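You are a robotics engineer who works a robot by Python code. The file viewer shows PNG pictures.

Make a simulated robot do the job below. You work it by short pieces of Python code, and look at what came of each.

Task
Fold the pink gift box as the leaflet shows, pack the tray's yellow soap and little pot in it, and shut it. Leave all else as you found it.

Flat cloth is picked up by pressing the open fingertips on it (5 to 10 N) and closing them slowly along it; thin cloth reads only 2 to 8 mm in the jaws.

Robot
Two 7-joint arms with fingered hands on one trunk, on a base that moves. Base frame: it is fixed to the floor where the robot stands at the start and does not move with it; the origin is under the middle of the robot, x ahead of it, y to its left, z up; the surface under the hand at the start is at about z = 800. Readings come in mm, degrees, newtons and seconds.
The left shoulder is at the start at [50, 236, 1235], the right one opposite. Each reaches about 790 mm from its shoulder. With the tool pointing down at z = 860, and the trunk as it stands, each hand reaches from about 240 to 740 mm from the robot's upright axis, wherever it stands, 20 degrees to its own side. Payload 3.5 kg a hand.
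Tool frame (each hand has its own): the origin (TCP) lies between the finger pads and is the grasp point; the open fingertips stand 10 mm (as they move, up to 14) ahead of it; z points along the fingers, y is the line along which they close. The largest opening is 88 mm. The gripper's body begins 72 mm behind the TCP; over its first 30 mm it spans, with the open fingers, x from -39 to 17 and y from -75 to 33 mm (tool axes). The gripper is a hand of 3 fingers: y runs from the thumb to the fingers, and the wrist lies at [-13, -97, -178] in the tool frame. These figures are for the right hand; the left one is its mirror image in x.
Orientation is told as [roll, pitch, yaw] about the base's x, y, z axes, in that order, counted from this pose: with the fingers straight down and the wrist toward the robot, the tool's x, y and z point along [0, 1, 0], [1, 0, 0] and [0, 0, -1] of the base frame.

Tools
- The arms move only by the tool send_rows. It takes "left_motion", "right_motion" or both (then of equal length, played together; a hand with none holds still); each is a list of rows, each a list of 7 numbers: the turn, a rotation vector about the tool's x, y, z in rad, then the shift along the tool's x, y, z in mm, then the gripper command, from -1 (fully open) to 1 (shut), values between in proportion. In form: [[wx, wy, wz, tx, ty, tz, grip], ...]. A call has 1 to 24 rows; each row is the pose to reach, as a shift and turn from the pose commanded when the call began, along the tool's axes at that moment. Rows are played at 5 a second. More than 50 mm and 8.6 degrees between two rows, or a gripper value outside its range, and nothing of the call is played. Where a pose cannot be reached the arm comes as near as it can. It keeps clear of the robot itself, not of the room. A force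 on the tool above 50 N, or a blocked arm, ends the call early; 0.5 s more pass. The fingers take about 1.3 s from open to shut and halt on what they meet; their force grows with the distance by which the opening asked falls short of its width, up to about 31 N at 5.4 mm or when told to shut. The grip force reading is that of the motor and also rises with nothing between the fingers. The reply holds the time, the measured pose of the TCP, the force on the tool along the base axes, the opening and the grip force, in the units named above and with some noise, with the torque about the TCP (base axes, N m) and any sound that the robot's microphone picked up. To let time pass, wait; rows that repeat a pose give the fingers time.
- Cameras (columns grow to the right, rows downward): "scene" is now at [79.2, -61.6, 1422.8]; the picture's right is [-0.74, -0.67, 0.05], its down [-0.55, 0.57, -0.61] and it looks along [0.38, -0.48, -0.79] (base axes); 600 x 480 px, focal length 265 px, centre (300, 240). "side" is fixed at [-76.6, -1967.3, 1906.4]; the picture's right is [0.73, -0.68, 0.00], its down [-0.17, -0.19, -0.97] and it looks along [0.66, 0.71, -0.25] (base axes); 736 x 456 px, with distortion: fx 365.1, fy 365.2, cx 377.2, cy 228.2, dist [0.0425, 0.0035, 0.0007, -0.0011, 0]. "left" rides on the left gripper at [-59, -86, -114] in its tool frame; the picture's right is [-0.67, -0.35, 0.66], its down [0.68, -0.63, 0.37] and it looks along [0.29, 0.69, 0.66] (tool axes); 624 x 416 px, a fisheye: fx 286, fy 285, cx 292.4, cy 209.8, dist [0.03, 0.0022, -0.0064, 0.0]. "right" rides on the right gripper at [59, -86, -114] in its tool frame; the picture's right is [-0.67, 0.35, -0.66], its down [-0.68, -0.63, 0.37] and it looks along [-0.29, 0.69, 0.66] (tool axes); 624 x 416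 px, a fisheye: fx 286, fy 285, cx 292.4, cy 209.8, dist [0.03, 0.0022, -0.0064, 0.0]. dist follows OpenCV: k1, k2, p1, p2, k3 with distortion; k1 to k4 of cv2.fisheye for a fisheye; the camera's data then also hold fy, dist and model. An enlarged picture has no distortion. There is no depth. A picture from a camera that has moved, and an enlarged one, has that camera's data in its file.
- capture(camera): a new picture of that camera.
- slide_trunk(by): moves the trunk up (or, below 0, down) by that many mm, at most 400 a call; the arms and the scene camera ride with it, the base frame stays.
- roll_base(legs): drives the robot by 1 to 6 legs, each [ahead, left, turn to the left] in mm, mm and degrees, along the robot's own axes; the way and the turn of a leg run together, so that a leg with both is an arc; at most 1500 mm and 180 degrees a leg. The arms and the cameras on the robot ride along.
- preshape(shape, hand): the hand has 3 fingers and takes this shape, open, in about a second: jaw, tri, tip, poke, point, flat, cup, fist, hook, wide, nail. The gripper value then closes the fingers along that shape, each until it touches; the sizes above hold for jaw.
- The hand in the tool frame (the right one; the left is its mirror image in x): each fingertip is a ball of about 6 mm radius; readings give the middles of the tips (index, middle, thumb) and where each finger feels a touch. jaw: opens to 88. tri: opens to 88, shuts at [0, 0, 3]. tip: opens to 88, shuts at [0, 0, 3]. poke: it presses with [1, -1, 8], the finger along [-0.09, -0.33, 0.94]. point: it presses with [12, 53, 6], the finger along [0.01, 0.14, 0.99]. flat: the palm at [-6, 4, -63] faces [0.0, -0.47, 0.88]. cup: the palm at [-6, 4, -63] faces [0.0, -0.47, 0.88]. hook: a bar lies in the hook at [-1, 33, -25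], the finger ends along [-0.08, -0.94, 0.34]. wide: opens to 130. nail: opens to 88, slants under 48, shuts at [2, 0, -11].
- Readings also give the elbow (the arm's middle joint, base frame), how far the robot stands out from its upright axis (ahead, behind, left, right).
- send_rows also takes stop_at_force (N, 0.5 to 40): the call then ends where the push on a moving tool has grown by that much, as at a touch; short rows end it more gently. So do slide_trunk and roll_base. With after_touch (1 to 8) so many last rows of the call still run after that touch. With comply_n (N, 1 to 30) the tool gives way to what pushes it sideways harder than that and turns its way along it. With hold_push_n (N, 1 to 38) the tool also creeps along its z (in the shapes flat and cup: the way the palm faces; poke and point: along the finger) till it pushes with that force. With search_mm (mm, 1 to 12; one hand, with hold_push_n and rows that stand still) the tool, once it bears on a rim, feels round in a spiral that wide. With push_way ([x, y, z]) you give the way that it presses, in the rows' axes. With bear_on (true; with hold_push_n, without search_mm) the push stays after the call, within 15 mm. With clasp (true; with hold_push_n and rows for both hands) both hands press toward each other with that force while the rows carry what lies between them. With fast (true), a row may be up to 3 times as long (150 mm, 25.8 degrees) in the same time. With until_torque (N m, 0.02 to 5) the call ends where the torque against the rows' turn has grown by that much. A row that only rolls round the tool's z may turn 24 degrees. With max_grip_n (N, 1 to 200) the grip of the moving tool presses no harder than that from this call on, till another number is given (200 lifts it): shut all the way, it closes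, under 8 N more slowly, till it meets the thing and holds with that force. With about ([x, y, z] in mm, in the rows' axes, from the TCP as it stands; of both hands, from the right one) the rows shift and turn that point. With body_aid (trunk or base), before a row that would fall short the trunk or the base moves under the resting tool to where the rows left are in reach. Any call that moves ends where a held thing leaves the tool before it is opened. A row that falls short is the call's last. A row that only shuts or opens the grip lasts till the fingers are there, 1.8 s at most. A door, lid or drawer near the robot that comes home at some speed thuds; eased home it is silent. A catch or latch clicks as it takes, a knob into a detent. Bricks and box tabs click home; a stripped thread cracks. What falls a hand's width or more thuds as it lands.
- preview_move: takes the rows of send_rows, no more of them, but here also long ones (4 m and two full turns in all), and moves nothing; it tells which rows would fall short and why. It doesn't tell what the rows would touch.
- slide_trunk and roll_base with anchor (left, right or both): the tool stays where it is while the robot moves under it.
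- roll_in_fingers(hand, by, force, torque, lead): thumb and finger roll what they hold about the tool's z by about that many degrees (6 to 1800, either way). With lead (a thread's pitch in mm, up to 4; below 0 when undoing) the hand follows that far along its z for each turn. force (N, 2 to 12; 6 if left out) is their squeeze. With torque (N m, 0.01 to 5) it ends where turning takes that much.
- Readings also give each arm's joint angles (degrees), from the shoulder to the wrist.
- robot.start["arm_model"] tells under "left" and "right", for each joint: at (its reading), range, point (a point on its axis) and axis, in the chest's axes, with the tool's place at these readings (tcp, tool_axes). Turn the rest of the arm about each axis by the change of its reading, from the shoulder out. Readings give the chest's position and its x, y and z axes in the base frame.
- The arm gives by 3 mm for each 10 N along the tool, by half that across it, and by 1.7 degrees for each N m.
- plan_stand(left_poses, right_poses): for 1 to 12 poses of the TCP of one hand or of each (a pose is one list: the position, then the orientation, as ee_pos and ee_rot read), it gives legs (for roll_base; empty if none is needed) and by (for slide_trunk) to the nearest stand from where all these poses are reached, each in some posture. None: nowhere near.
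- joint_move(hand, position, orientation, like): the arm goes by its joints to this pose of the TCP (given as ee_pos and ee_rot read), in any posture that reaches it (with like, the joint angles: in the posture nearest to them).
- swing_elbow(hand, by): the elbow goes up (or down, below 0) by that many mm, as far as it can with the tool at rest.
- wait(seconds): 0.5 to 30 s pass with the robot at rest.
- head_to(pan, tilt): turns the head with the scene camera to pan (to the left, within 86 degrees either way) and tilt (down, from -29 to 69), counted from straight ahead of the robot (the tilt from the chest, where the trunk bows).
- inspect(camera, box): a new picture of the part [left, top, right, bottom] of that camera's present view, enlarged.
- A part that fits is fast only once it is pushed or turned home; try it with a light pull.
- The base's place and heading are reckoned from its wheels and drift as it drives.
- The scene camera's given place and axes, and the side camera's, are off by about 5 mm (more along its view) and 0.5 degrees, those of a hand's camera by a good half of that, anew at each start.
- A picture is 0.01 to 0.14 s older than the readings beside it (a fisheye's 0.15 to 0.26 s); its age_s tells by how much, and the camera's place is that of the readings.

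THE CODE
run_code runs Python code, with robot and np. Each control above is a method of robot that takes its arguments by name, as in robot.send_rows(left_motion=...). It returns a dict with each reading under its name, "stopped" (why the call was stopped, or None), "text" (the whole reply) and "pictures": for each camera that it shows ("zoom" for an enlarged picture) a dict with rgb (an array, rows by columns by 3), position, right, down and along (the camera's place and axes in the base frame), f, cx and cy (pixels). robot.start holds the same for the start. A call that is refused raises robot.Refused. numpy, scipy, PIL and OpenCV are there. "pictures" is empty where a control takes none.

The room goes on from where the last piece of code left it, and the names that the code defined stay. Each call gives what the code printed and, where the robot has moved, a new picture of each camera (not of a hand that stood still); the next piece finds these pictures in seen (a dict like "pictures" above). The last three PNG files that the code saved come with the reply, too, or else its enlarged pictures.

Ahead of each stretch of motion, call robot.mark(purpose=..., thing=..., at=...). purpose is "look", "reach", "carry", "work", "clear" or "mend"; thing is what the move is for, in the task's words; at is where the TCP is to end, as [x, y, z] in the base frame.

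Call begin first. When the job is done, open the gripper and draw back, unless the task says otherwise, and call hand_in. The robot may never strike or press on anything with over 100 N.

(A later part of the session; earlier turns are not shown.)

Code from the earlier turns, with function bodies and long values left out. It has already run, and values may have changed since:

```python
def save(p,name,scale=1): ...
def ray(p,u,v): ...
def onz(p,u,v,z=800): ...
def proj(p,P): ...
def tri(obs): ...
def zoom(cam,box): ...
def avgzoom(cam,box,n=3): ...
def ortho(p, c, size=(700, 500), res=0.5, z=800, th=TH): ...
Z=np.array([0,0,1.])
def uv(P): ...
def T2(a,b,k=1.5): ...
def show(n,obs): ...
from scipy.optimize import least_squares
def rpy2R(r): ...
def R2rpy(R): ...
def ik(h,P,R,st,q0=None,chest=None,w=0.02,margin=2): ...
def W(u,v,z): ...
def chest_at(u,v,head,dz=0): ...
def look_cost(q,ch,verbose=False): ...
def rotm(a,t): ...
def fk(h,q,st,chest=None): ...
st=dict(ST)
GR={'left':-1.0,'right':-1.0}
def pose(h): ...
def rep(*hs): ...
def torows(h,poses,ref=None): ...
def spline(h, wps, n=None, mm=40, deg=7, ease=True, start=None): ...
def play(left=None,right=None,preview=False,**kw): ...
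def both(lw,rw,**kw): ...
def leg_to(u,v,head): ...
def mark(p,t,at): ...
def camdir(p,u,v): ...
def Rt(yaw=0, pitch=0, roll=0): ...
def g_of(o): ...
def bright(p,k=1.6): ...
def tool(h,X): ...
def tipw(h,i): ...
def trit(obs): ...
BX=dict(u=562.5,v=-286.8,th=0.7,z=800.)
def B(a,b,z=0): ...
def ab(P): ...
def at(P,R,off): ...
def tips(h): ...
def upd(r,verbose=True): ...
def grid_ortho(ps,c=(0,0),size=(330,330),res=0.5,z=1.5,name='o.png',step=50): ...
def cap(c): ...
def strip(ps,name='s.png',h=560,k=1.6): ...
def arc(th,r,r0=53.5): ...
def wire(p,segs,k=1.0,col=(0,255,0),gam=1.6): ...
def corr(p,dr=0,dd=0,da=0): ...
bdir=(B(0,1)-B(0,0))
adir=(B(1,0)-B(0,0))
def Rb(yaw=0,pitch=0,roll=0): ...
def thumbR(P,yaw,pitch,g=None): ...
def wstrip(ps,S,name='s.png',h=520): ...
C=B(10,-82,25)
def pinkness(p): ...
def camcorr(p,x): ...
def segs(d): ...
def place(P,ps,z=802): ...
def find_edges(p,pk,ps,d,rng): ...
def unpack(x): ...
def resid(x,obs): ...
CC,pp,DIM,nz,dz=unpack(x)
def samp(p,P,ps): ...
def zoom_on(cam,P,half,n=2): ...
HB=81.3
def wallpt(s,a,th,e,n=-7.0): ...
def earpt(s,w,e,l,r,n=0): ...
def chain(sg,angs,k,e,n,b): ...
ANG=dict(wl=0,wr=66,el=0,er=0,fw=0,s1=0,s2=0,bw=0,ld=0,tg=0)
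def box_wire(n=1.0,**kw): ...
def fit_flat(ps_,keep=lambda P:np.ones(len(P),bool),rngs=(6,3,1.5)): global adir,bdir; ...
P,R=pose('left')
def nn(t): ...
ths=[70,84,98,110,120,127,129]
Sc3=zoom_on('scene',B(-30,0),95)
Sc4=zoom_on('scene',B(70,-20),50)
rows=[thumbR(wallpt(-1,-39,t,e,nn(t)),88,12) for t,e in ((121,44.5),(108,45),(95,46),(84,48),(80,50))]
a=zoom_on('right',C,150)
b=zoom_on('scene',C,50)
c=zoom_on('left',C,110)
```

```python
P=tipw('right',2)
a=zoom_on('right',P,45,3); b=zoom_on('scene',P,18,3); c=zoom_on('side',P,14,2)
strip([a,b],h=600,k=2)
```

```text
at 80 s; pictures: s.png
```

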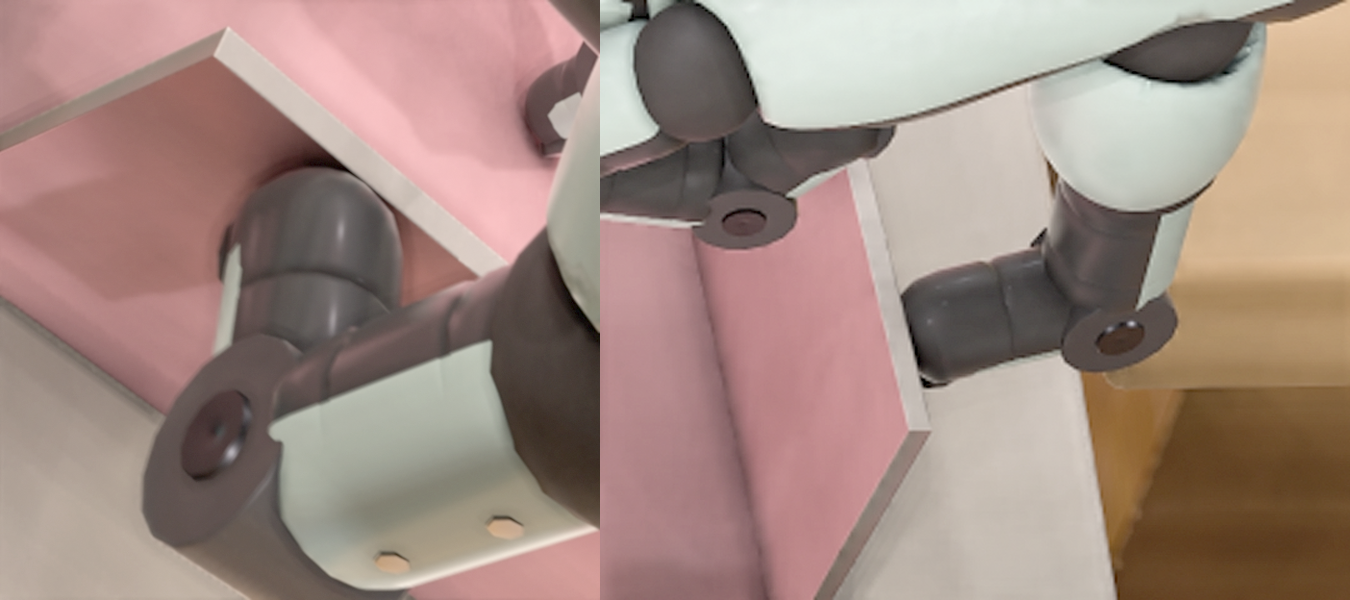

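```python
def nn(t): return -7.2-2.0*np.clip((t-80)/35,0,1)
def pit(t): return 12+10*np.clip((t-90)/50,0,1)
rows=[thumbR(wallpt(-1,-39,t,44.5,nn(t)),88,pit(t)) for t in (88,102,116,129,139,145,146)]
mark('work','pink gift box, right side wall',rows[-1][0])
play(right=rows,preview=True)
r=play(right=rows+[rows[-1]]); rep(); tips('right')
a=zoom_on('right',C,150,1); b=zoom_on('scene',C,50,1); c=zoom_on('left',C,110,1)
wstrip([a,b,c],box_wire(wr=147),'a.png')
rows=[thumbR(wallpt(-1,-39,t,e,nn(t)),88,pit(t)) for t,e in ((138,44.5),(124,45),(108,46),(94,48),(83,51),(78,54))]
mark('clear','pink gift box, right side wall',rows[-1][0])
r=play(right=rows); rep(); tips('right')
a=zoom_on('right',C,150); b=zoom_on('scene',C,50); c=zoom_on('left',C,110)
wstrip([a,b,c],box_wire(wr=90))
```

```text
every row is in reach
right fingertips at the last pose, as now bent (base frame): [[283.0, -407.0, 853.0], [280.0, -445.0, 869.0], [270.0, -455.0, 834.0]]
  * left_still pressing with 14
  * left_touch [[-1.6, 43.4, 9.7], None, [-0.6, -50.2, 7.3]]
  * right_touch [None, None, [-2.4, -23.7, -5.0]]
left uv [ 428.1 -279.7  811.8] rpy [  0.1  -1.2 -69.7] F(uvz) [ 1.4  1.5 14.3] open 70.8 gf 0.1 q [ 70.  45. -65. 109.  70. -65.  47.]
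right uv [ 392.4 -327.6  835.2] rpy [ -0.4 -21.8  75.4] F(uvz) [ 0.3 -8.8  5.4] open 40.7 gf 0.1 q [ 51.  44. -41. 102. 118. -66. -32.]
right tips(abz) idx [-36.5  -3.2  53.9] thumb [-39.9 -53.2  35.5] tool [[-0.2, 26.5, -10.1], [-7.1, -3.3, -39.2], [1.3, -26.9, -11.6]]
  * left_still pressing with 14
  * left_touch [[-3.3, 43.9, 9.3], None, [-2.5, -48.5, 8.0]]
left uv [ 428.6 -278.4  810.6] rpy [ -0.1  -0.9 -69.6] F(uvz) [ 0.2 -0.2 13.9] open 71.2 gf 0.0 q [ 70.  45. -65. 109.  71. -66.  47.]
right uv [ 396.3 -370.2  846.4] rpy [  0.1 -12.4  75.4] F(uvz) [-0.4 -0.2 -0.1] open 39.7 gf 0.3 q [ 56.  51. -43. 104. 120. -72. -26.]
right tips(abz) idx [-36.2 -43.1  61.5] thumb [-38.9 -95.2  51.1] tool [[-0.2, 26.5, -10.1], [-7.1, -3.3, -39.2], [0.6, -26.7, -11.2]]
at 85 s; pictures: scene, side, a.png, s.png
```

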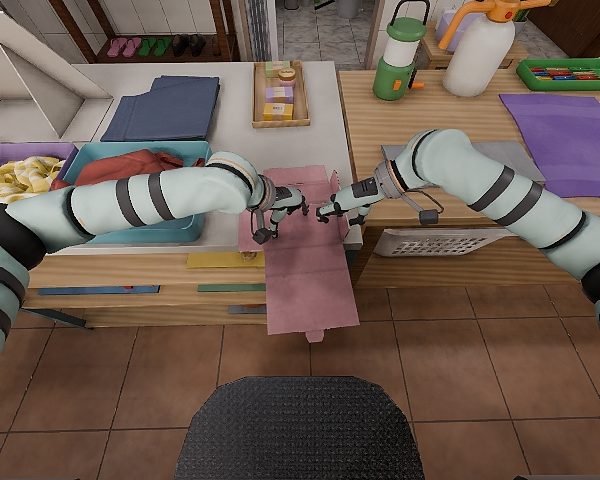

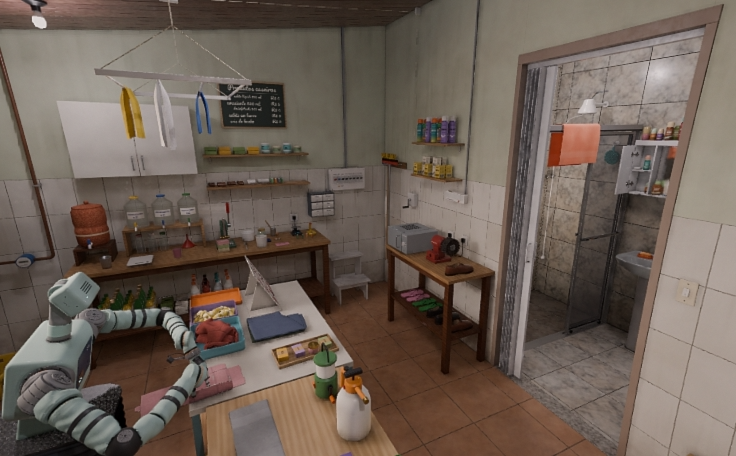

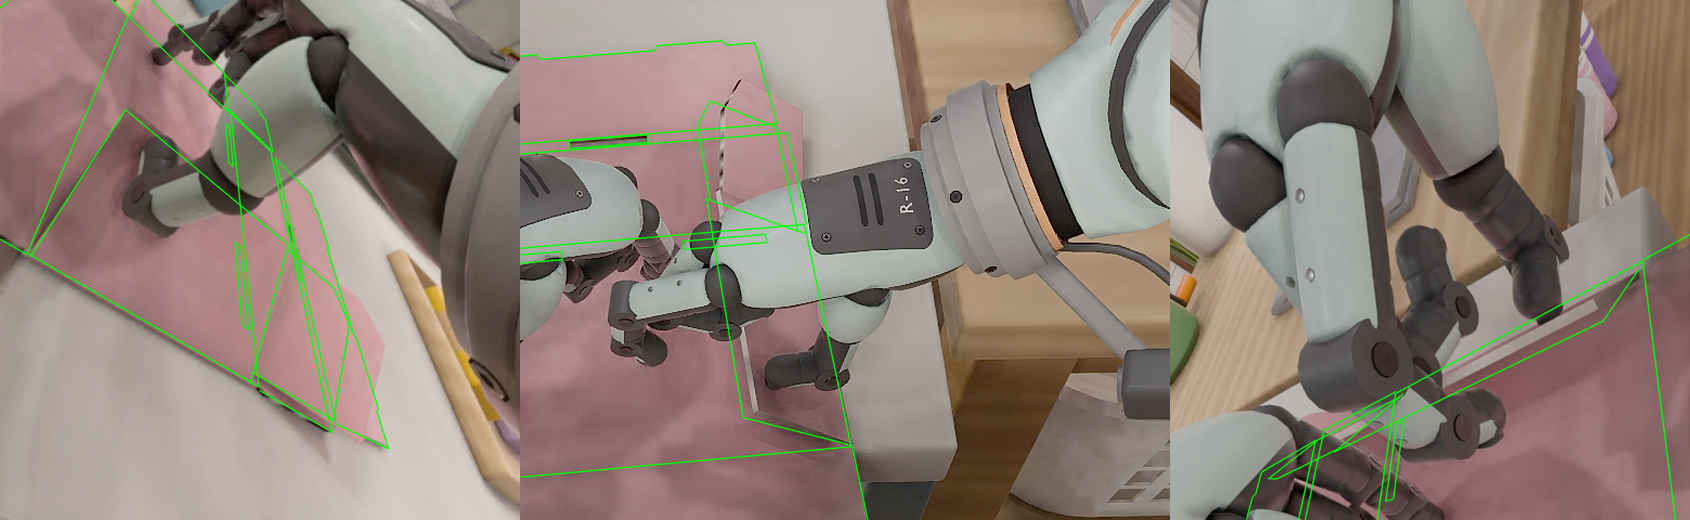

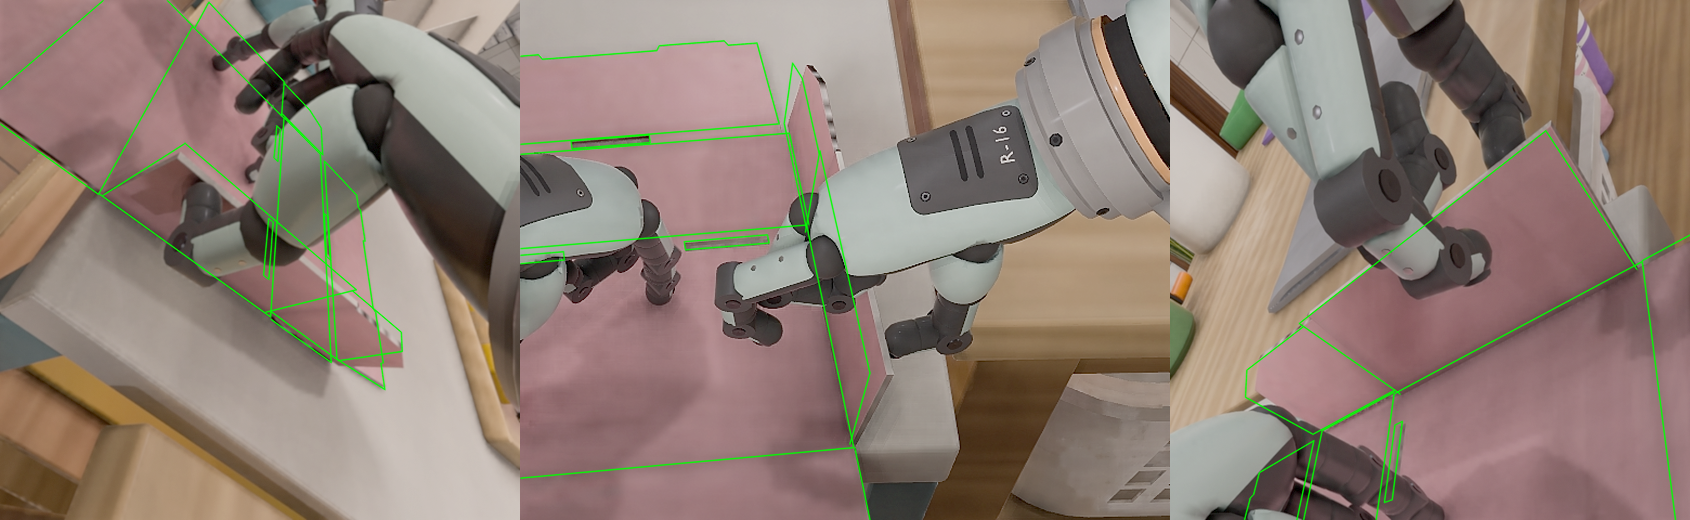

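```python
rows=spline('right',[thumbR(B(-38,-118,50),88,12)],n=3)
mark('clear','pink gift box, right side wall',rows[-1][0])
r=play(right=rows); rep(); tips('right')
a=zoom_on('right',C,150); b=zoom_on('scene',C,50); c=zoom_on('left',C,110)
wstrip([a,b,c],box_wire(wr=80))
```

```text
* left_still pressing with 14
  * left_touch [[-3.2, 44.6, 8.5], None, [-1.6, -49.0, 7.5]]
left uv [ 428.3 -278.3  810.4] rpy [ -0.2  -0.5 -69.8] F(uvz) [-0.8  0.5 13. ] open 70.7 gf 0.1 q [ 70.  45. -65. 109.  71. -66.  47.]
right uv [ 399.6 -394.   846.3] rpy [  0.1 -12.1  76. ] F(uvz) [-0.3 -0.3  0.3] open 39.7 gf 0.1 q [ 55.  54. -42. 104. 124. -74. -29.]
right tips(abz) idx [-35.1 -67.   61.2] thumb [ -37.2 -119.2   51.2] tool [[-0.2, 26.5, -10.1], [-7.1, -3.3, -39.2], [0.6, -26.7, -11.2]]
at 87 s; pictures: scene, right, side, s.png
```

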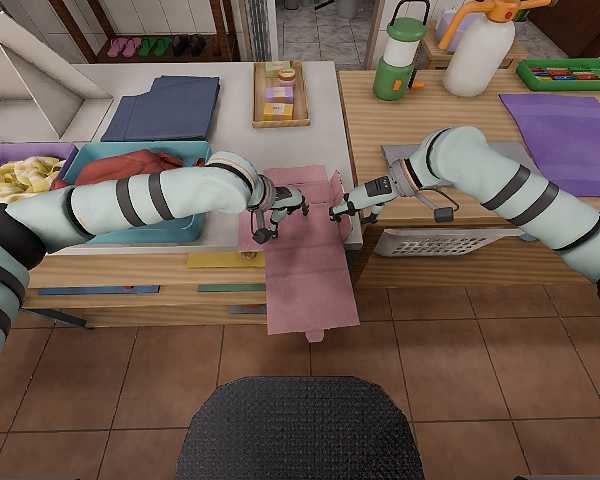

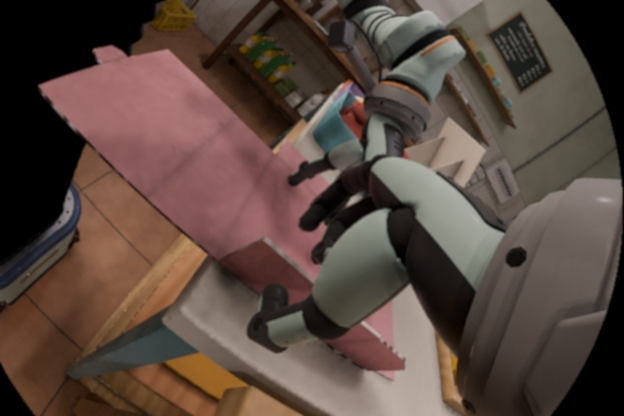

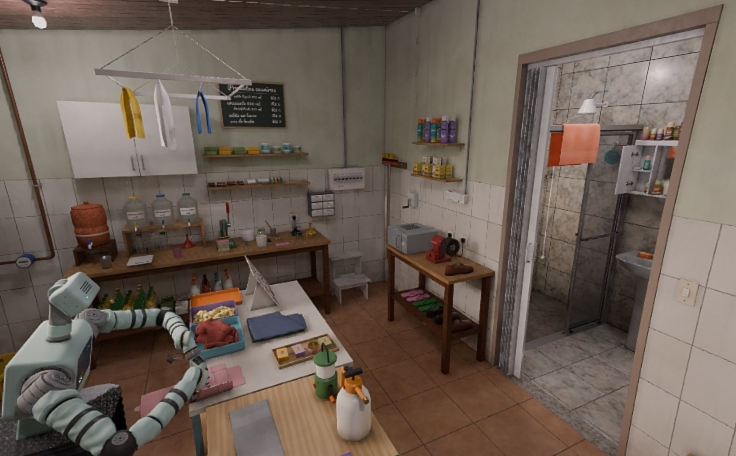

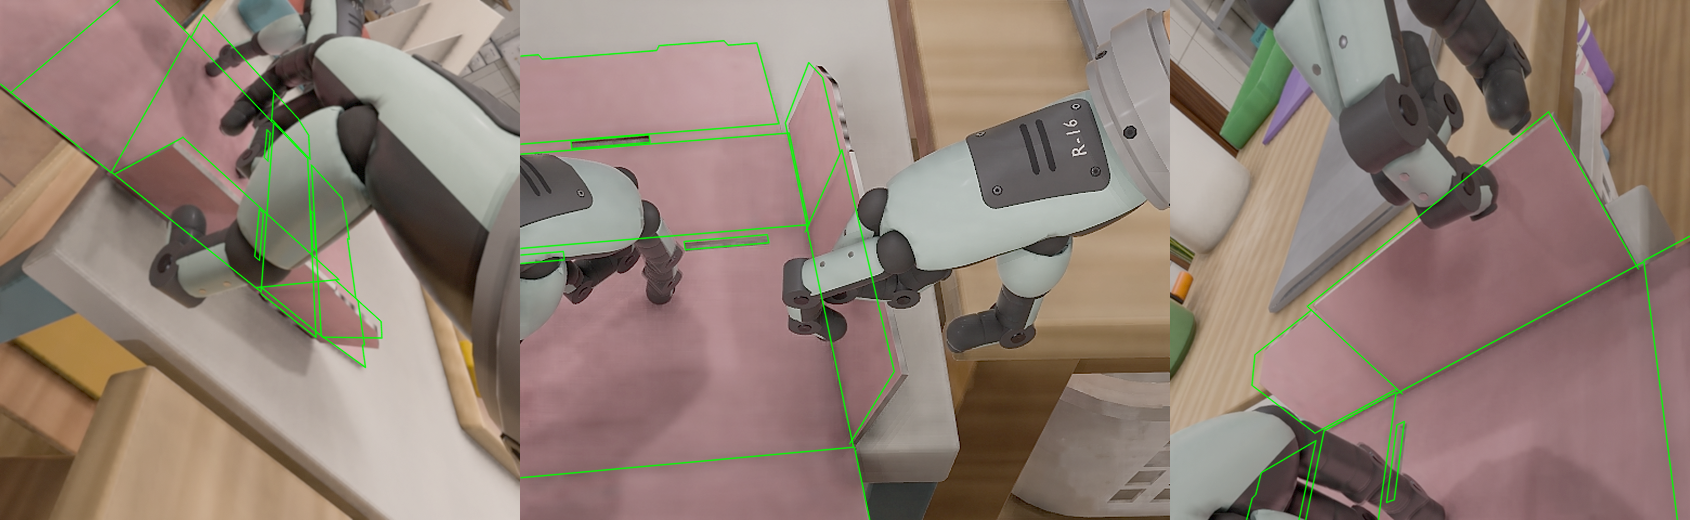

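```python
ANG['wr']=76.5
CMD={'left':None,'right':None}
def cmdpose(h):
    P,R=pose(h); F=np.array(st[h+'_wrist_force'])
    if np.linalg.norm(F)<2.2: return P,R
    if CMD[h] is not None and np.linalg.norm(CMD[h][0]-P)<15: return CMD[h]
    f=R.T@F; return P-R@(f*np.array([0.17,0.17,0.32])),R
def play(left=None,right=None,preview=False,**kw):
    n=max(len(x) for x in(left,right) if x)
    hs={h:(x+[x[-1]]*(n-len(x))) for h,x in(('left',left),('right',right)) if x}
    if preview:
        idx=range(n) if n<=24 else [int(k) for k in np.linspace(0,n-1,24)]
        t=robot.preview_move(**{h+'_motion':torows(h,[x[k] for k in idx],cmdpose(h)) for h,x in hs.items()})['text']
        print('\n'.join(l for l in t.split('\n') if 'fingertips at' not in l)); return t
    k=int(np.ceil(n/24)); m=int(np.ceil(n/k))
    for i in range(0,n,m):
        ref={h:(cmdpose(h) if i==0 else x[i-1][:2]) for h,x in hs.items()}
        r=upd(robot.send_rows(**{h+'_motion':torows(h,x[i:i+m],ref[h]) for h,x in hs.items()},**kw))
        for h,x in hs.items():
            GR[h]=x[min(i+m,n)-1][2]; CMD[h]=None if (r['stopped'] or 'hold_push_n' in kw or 'comply_n' in kw) else x[min(i+m,n)-1][:2]
        if r['stopped']: break
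    return r
# table edge
s_=zoom_on('scene',B(-56,110,0),40); o=ortho(s_,W(380,-170,0)[:2],(100,160),0.2,800.5); save(bright(dict(rgb=o)),'a.png')
TBl=np.array([-0.3,-26.8,-10.5])
def thumbL(P,yaw,pitch,g=None): R=Rb(yaw,pitch); return (at(P,R,TBl),R,g_of(40) if g is None else g)
P,R=pose('left'); RH=Rb(55,1)
lw=[(P+Z*22,R,-1),thumbL(B(-25,110,48),-62,12,g_of(50)),thumbL(B(-48,150,18),-65,22)]
P2,R2_=pose('right')
rw=[(P2+Z*28,R2_,g_of(55)),(B(-12,-55,76),Rb(68,6),-1),(B(6,-22,50),RH,-1),(B(7,-21,20),RH,-1)]
pl,pr=both(lw,rw,mm=25); print(len(pl))
play(left=pl,right=pr,preview=True)
for l_,r_ in zip(pl,pr): print(ab(l_[0]),ab(r_[0]),ab(r_[0]+r_[1]@np.array([0,-50,2])))
```

```text
9
every row is in reach
[ 2.6 22.  25.1] [-35.9 -90.8  67. ] [ -37.2 -139.2   54.6]
[ 2.4 22.9 33.6] [-35.4 -90.1  74.3] [ -38.6 -138.6   62.4]
[-0.1 33.9 38.1] [-30.3 -82.8  75.3] [ -38.4 -131.    64.8]
[-4.6 54.2 41.4] [-21.4 -69.6  75.8] [ -34.7 -117.1   67. ]
[-9.4 76.2 43.1] [-12.2 -55.4  76. ] [ -30.6 -101.3   68.7]
[-13.6  92.3  42.4] [ -2.5 -37.7  68.9] [-25.7 -81.7  63.7]
[-20.4 105.1  36.5] [  5.2 -23.3  54.4] [-22.3 -64.9  50.9]
[-28.3 115.6  27.6] [  6.7 -21.3  38.5] [-22.  -62.3  35.7]
[-35.6 124.   18.3] [  7. -21.  20.] [-21.7 -61.9  17.1]
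at 89 s; pictures: scene, side, a.png
```

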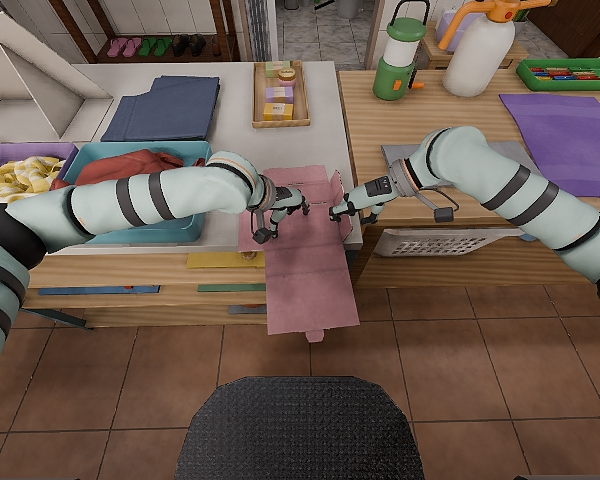

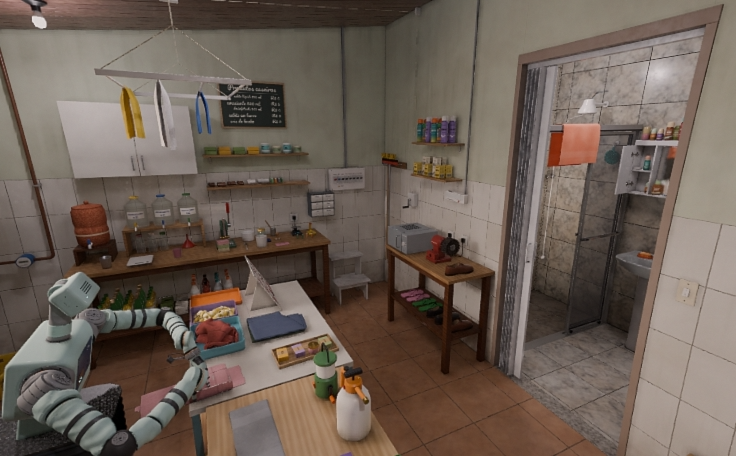

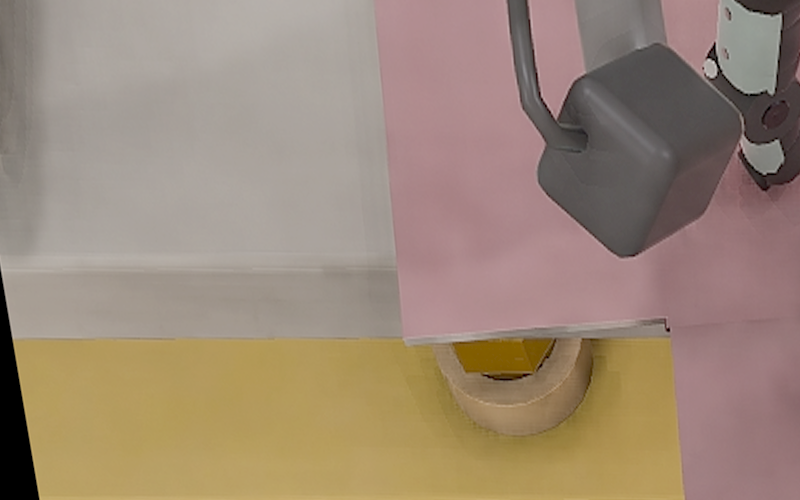

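```python
mark('reach','pink gift box, floor and left side wall',B(7,-21,10))
pl,pr=both(lw,rw,mm=20)
play(left=pl,right=pr); rep(); tips('right'); tips('left')
P,R=pose('right')
r=play(right=[(P-Z*d,R,-1) for d in (4,7,9,10)]+[(P-Z*10,R,-1)],hold_push_n=14,bear_on=True); rep('right'); tips('right')
Sc3=zoom_on('scene',B(-30,0),95); Sc4=zoom_on('scene',B(70,20),50); L2=zoom_on('left',B(-56,100),100)
fit_flat([Sc3,Sc4],lambda P:(P[:,1]>-83)&(P[:,0]>-120))
C=B(10,82,25)
wstrip([L2,Sc4],box_wire())
```

```text
left uv [ 381.2 -177.2  819.8] rpy [  0.1 -21.6 -77.3] F(uvz) [-0.1  0.7 -0.1] open 40.5 gf 0.1 q [ 45.  71. -54. 126.  64. -27.  17.]
right uv [ 434.5 -320.4  820.3] rpy [ 0.  -0.9 42.1] F(uvz) [-0.7 -0.1  0.2] open 87.1 gf 0.1 q [ 66.  45. -57. 106.  81. -68.  29.]
right tips(abz) idx [33.4 20.  18.8] thumb [-23.6 -61.   18.5] tool [[0.3, 49.3, 1.8], [-7.1, -3.3, -39.2], [-0.1, -49.7, 0.5]]
left tips(abz) idx [-27.8 107.5  39.5] thumb [-47.5 152.3  21. ] tool [[-1.0, 26.8, -11.1], [7.7, -3.2, -40.2], [0.2, -25.5, -11.9]]
  * right_still pressing with 14
  * right_touch [[0.0, 49.0, 4.4], None, [-0.1, -51.9, 5.0]]
right uv [ 436.2 -321.2  807.3] rpy [-0.1 -0.5 42.2] F(uvz) [ 0.6  1.  16.3] open 88.1 gf 0.1 q [ 66.  43. -58. 104.  80. -67.  28.]
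right tips(abz) idx [35.  19.1  5.4] thumb [-22.8 -62.9   5.6] tool [[0.3, 49.3, 1.8], [-7.1, -3.3, -39.2], [0.1, -51.0, 0.8]]
fit [ 427.2 -300.6    4.9] [43, 52] 0.22
at 94 s; pictures: scene, right, left, side, s.png
```

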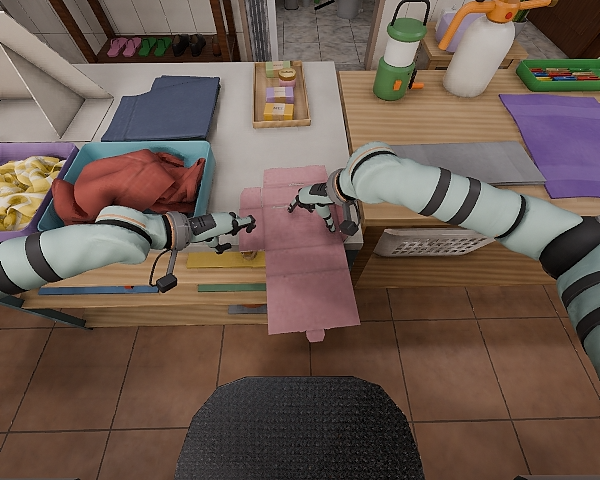

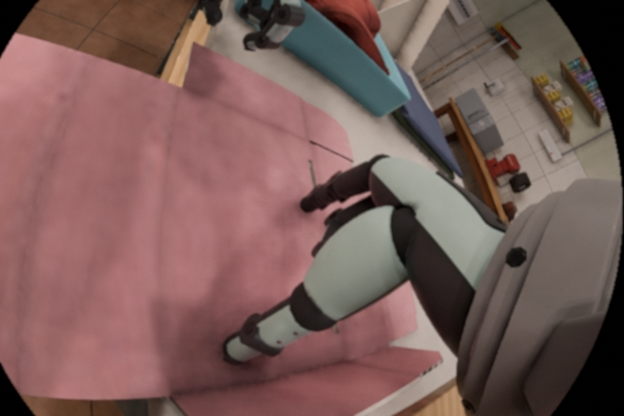

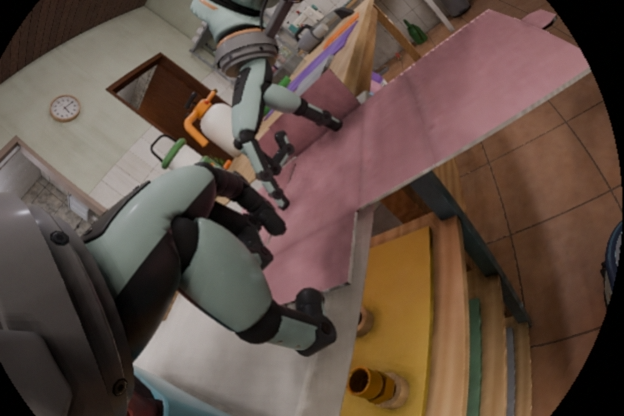

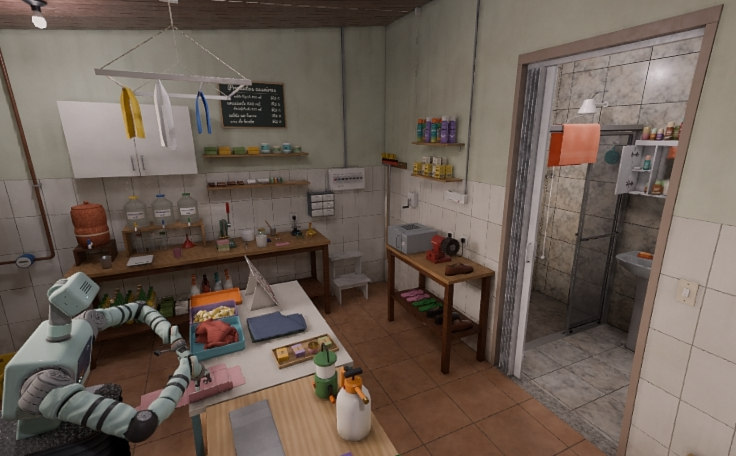

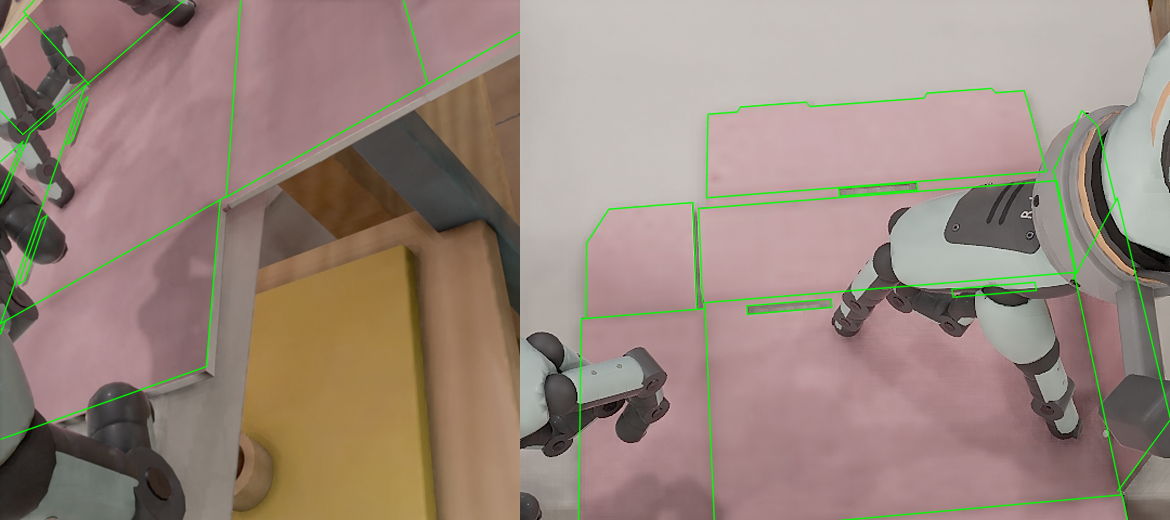

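```python
TBl=np.array([0.2,-26.0,-11.3])
rows=[thumbL(B(-49,b_,z_),-65,22) for b_,z_ in [(149,8),(146,-3),(139,-6.5),(132,-6.5),(128.5,-6)]]
rows+=[thumbL(wallpt(1,-48,t,47,-7.2),-66,22) for t in (4,11)]
mark('work','pink gift box, left side wall',rows[-1][0])
play(left=rows); rep('left'); tips('left')
if st['left_touch'] and st['left_touch'][2] and not st['stopped']:
    ths=(22,36,50,64,78,92,106,118,128,134,135)
    rows=[thumbL(wallpt(1,-47+9*min(t,80)/80,t,46.5-2*min(t,90)/90,nn(t)),-68-20*min(t,90)/90,22-8*min(t,90)/90) for t in ths]
    mark('work','pink gift box, left side wall',rows[-1][0])
    t=play(left=rows,preview=True)
    if 'every row is in reach' in t:
        play(left=rows+[rows[-1]]*2); rep(); tips('left')
Sc3=zoom_on('scene',B(-30,0),95); Sc4=zoom_on('scene',B(70,20),50)
fit_flat([Sc3,Sc4],lambda P:(abs(P[:,1])<83)&(P[:,0]>-120))
a=zoom_on('left',C,150); b=zoom_on('scene',C,50); c=zoom_on('right',C,110)
wstrip([a,b,c],box_wire(wl=135))
```

```text
* left_touch [None, None, [-0.7, -24.3, -15.7]]
  * right_still pressing with 14
  * right_touch [[1.5, 49.7, 7.1], None, [0.2, -52.4, 5.1]]
left uv [ 382.4 -203.3  801. ] rpy [  0.2 -22.3 -78.7] F(uvz) [ 0.3  0.4 -1.2] open 40.5 gf 0.2 q [ 45.  65. -55. 122.  60. -28.  16.]
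left tips(abz) idx [-29.   81.5  20.9] thumb [-49.3 126.9   0.3] tool [[-1.0, 26.8, -11.1], [7.7, -3.2, -40.2], [-1.2, -27.1, -10.9]]
every row is in reach
  * left_mean force [1.23, 1.11, 1.69]
  * left_touch [None, None, [-0.8, -22.6, -5.3]]
  * right_mean force [0.85, -0.25, 14.82]
  * right_still pressing with 14
  * right_touch [[3.2, 48.4, 8.4], None, [1.0, -50.6, 7.0]]
left uv [ 388.2 -276.1  835.2] rpy [   0.   -14.  -100.7] F(uvz) [1.  1.4 1. ] open 42.0 gf 0.0 q [ 74.  56. -73. 111. 102. -36. -12.]
right uv [ 435.4 -319.9  810.5] rpy [-0.1 -1.1 42.1] F(uvz) [ 0.3  0.5 15.5] open 75.6 gf 0.0 q [ 65.  44. -58. 105.  79. -66.  28.]
left tips(abz) idx [-37.    4.4  52. ] thumb [-41.2  56.9  39.7] tool [[-1.0, 26.8, -11.1], [7.7, -3.2, -40.2], [-3.5, -27.2, -11.9]]
fit [ 427.3 -300.5    4.6] [26, 30] 0.1
at 100 s; pictures: scene, right, left, side, s.png
```

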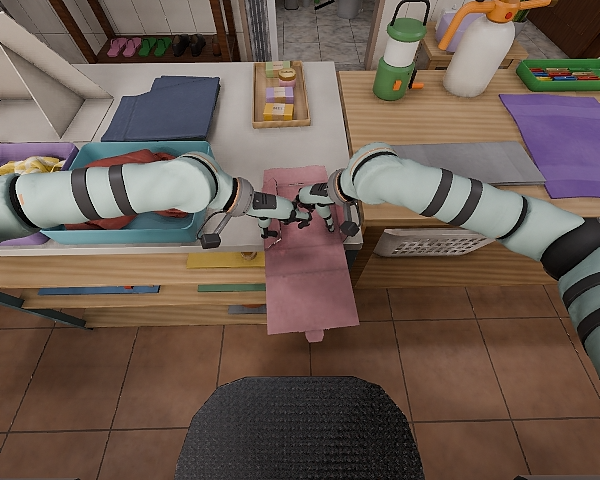

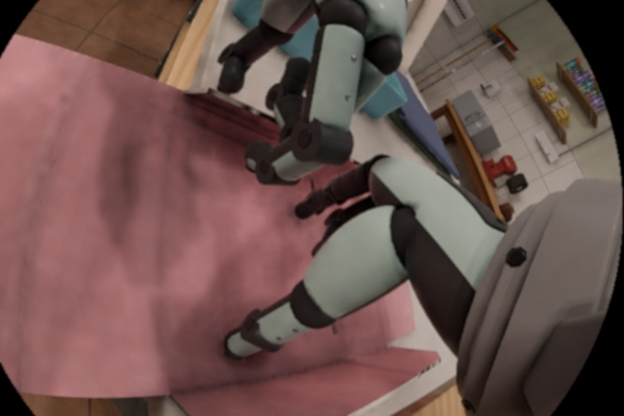

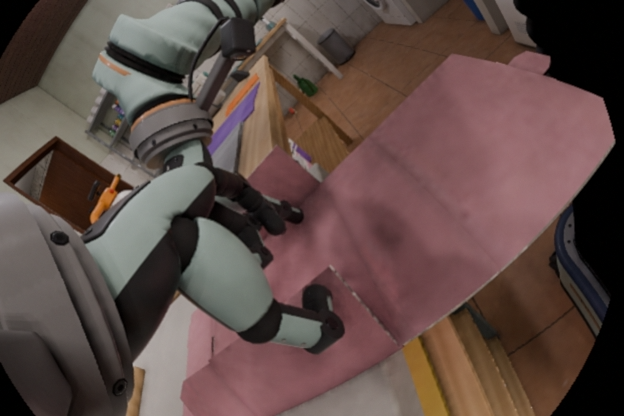

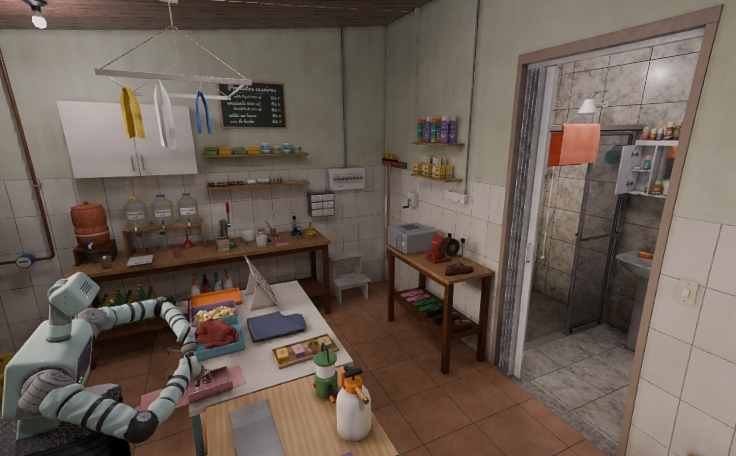

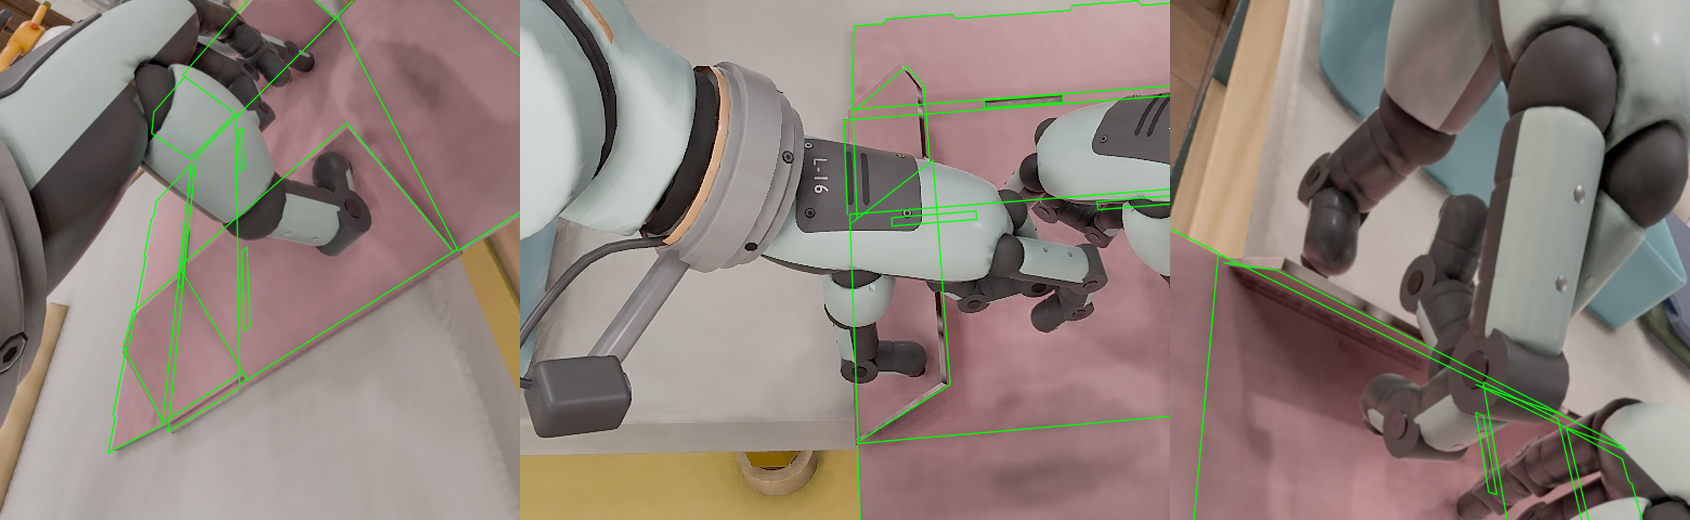

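```python
rows=[thumbL(wallpt(1,-39,t,e,nn(t)),-88,14) for t,e in ((127,44.5),(113,45),(98,46),(84,48))]
mark('clear','pink gift box, left side wall',B(60,135,80))
play(left=rows)
RE=Rb(-60,0)
def idx_off(h,o): return np.array([-5. if h=='left' else 5.,o/2+5.5,3.])
def ear_pose(h,s,w,e,o,r=22,l=42,n=-7.3,dz=0):
    R=Rb(-60*s,0); return (at(earpt(s,w,e,l,r,n)+Z*dz,R,idx_off(h,o)),R,g_of(o))
Pe=ear_pose('left',1,76,0,78,n=-20,dz=55)
lw=[thumbL(B(-34,108,58),-86,12),(B(5,105,78),Rb(-76,6),g_of(55)),Pe]
P,R=pose('right'); RH=Rb(32,1)
rw=[(P+Z*14,R,-1),(B(3,-36,22),RH,-1),(B(3,-36,13),RH,-1)]
pl,pr=both(lw,rw,mm=22); print(len(pl))
mark('reach','pink gift box, left ear',Pe[0])
t=play(left=pl,right=pr,preview=True)
play(left=pl,right=pr)
P,R=pose('right')
play(right=[(P-Z*d,R,-1) for d in (3,4,4)],hold_push_n=12,bear_on=True)
upd(robot.preshape(shape='jaw',hand='left')); GR['left']=-1
rep(); tips('right'); tips('left')
Sc3=zoom_on('scene',B(-30,0),95); Sc4=zoom_on('scene',B(70,20),50)
fit_flat([Sc3,Sc4],lambda P:(abs(P[:,1])<83)&(P[:,0]>-120))
a=zoom_on('left',C,150); b=zoom_on('scene',C,50); c=zoom_on('right',C,110)
wstrip([a,b,c],box_wire(wl=76))
```

```text
* left_touch [None, None, [-2.1, -20.9, -10.9]]
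  * right_still pressing with 14
  * right_touch [[1.9, 48.2, 7.6], None, [-0.6, -50.9, 5.7]]
8
every row is in reach
  * right_still pressing with 12
  * right_touch [[0.1, 50.1, 6.0], None, [-0.4, -51.0, 5.0]]
  * right_still pressing with 12
  * right_touch [[1.6, 52.2, 5.7], None, [1.6, -53.7, 5.2]]
left uv [ 492.5 -147.4  878.6] rpy [ -0.1   0.1 -73. ] F(uvz) [ 0.9 -0.   0.4] open 78.0 gf 0.1 q [ 85.  67. -75. 101. 106. -51.  10.]
right uv [ 433.6 -337.3  807.6] rpy [ 0.1 -0.2 18.9] F(uvz) [ 1.6  0.3 13. ] open 74.4 gf 0.0 q [ 64.  44. -58. 112.  65. -78.  64.]
right tips(abz) idx [ 45.7 -10.9   5.7] thumb [-40.2 -64.4   5.7] tool [[0.1, 49.9, 1.6], [-7.1, -3.3, -39.2], [-0.3, -51.3, 1.2]]
left tips(abz) idx [ 97.7 103.2  75.7] thumb [ 52.8 191.   76.6] tool [[-4.2, 48.5, 2.3], [8.7, 45.5, 2.9], [0.4, -50.0, 1.6]]
fit [ 427.1 -300.4    4.6] [32, 41] 0.13
at 107 s; pictures: scene, right, left, side, s.png
```

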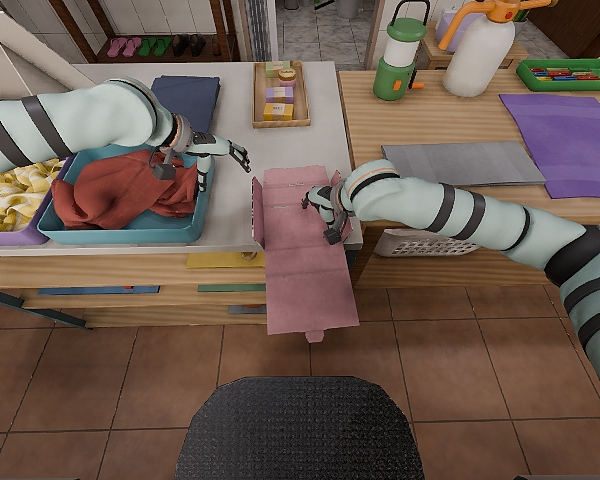

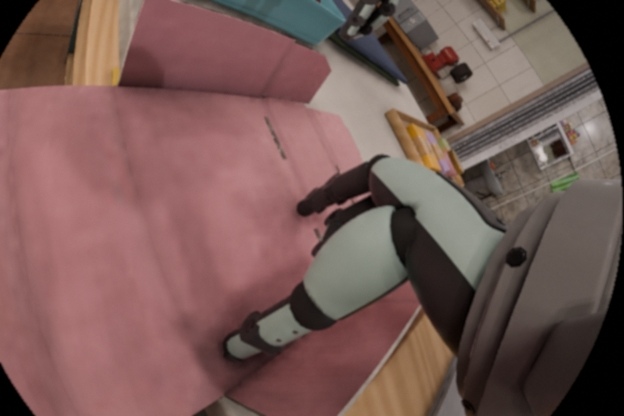

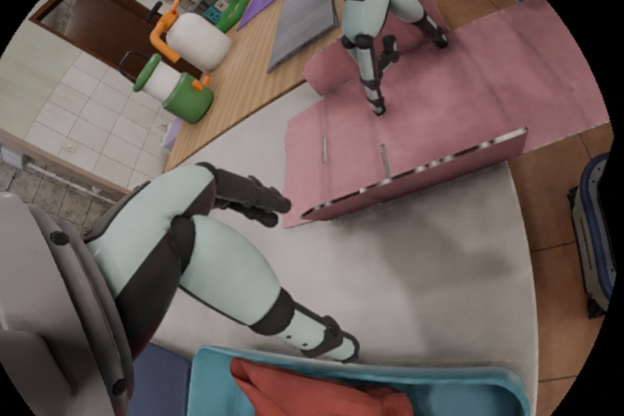

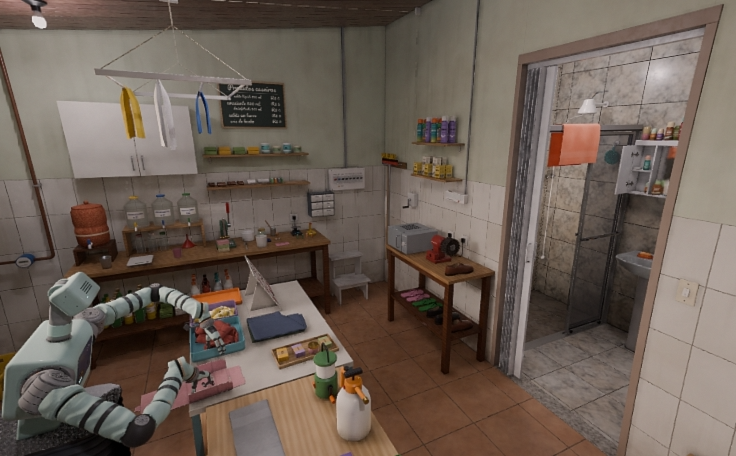

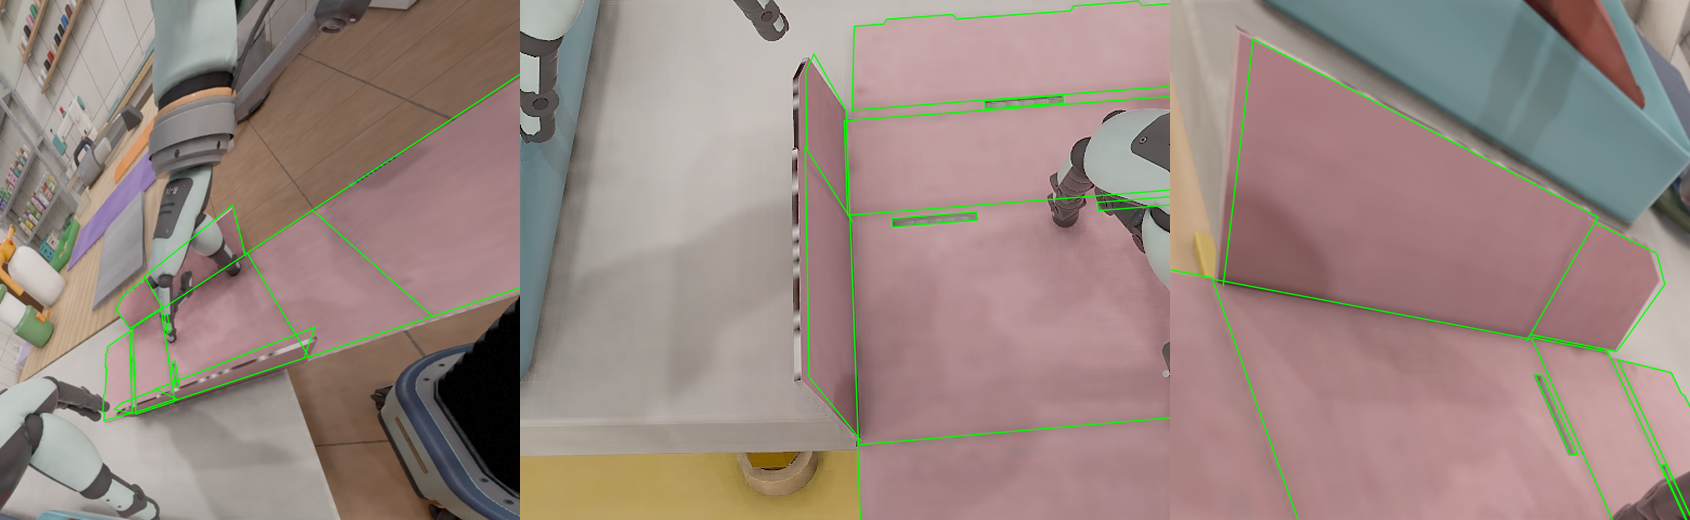

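```python
ANG['wl']=72.5
def ear_rows(h,s,w0):
    r_=[ear_pose(h,s,w0,0,80,n=-22,dz=38),ear_pose(h,s,w0,0,74,n=-22,dz=18),ear_pose(h,s,w0,0,72,n=-18,dz=3)]
    for e,w,o in [(3,w0+4,72),(20,w0+8,72),(40,w0+8,72),(60,w0+6,72),(80,w0+3,70),(98,w0,62),(114,w0,53),(128,w0+1,44),(139,w0+3,36),(147,w0+5,30)]:
        r_.append(ear_pose(h,s,w,e,o))
    return r_
rows=ear_rows('left',1,72.5)
for P,R,g_ in rows:
    o=44*(1-g_); print(ab(P+R@idx_off('left',o)),ab(P+R@np.array([0,-o/2-6,2])),uv(P+R@np.array([0,-o/2-6,2]))[1].round())
mark('work','pink gift box, left ear',rows[-1][0])
t=play(left=rows,preview=True)
if 'every row' in t:
    play(left=rows+[rows[-1]]*2); rep(); tips('left'); print(st['left_touch'])
C=B(40,60,25)
a=zoom_on('left',C,150); b=zoom_on('scene',C,45); c=zoom_on('right',C,100)
wstrip([a,b,c],box_wire(wl=77,el=147))
```

```text
[ 95.  108.9  53.4] [ 53.6 190.6  54.4] -106.0
[ 95.  108.9  33.4] [ 56.6 185.4  34.4] -111.0
[ 95.  105.1  19.6] [ 57.6 179.9  20.6] -117.0
[95.3 91.4 21.2] [ 57.9 166.2  22.2] -130.0
[95.  77.5 23.9] [ 57.5 152.3  24.9] -144.0
[89.9 63.8 26.2] [ 52.4 138.6  27.2] -158.0
[80.3 53.6 29.1] [ 42.9 128.4  30.1] -169.0
[67.5 48.  32.3] [ 31.1 121.1  33.3] -177.0
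[54.4 47.3 34.8] [ 22.  113.4  35.8] -186.0
[42.6 48.5 34.4] [ 14.7 106.8  35.4] -193.0
[32.9 51.5 32.8] [  9.5 102.1  33.8] -198.0
[26.1 54.8 30.6] [ 6.7 98.4 31.6] -202.0
[21.8 57.8 28.8] [ 5.3 96.2 29.8] -204.0
every row is in reach
  * left_mean force [0.61, 0.82, 0.97]
  * left_touch [[-4.6, 12.1, 2.4], None, [-1.4, -3.8, -0.4]]
  * right_mean force [0.7, 0.44, 12.48]
  * right_still pressing with 12
  * right_touch [[2.2, 45.5, 8.2], None, [2.0, -52.4, 7.3]]
left uv [ 437.9 -223.   830.7] rpy [  0.1   0.2 -72.8] F(uvz) [0.6 1.3 1.1] open 25.4 gf 0.1 q [ 84.  59. -80. 111.  80. -49.  37.]
right uv [ 434.1 -336.8  811.7] rpy [ 0.1 -1.1 19.1] F(uvz) [-0.3  0.  11.2] open 71.3 gf 0.1 q [ 63.  44. -58. 113.  64. -78.  64.]
left tips(abz) idx [21.  59.3 28.8] thumb [13.1 84.2 30.3] tool [[-5.0, 16.7, 1.3], [8.9, 21.3, 1.7], [0.6, -8.8, -0.1]]
[[-4.6, 12.1, 2.4], None, [-1.4, -3.8, -0.4]]
at 111 s; pictures: scene, right, left, side, s.png
```

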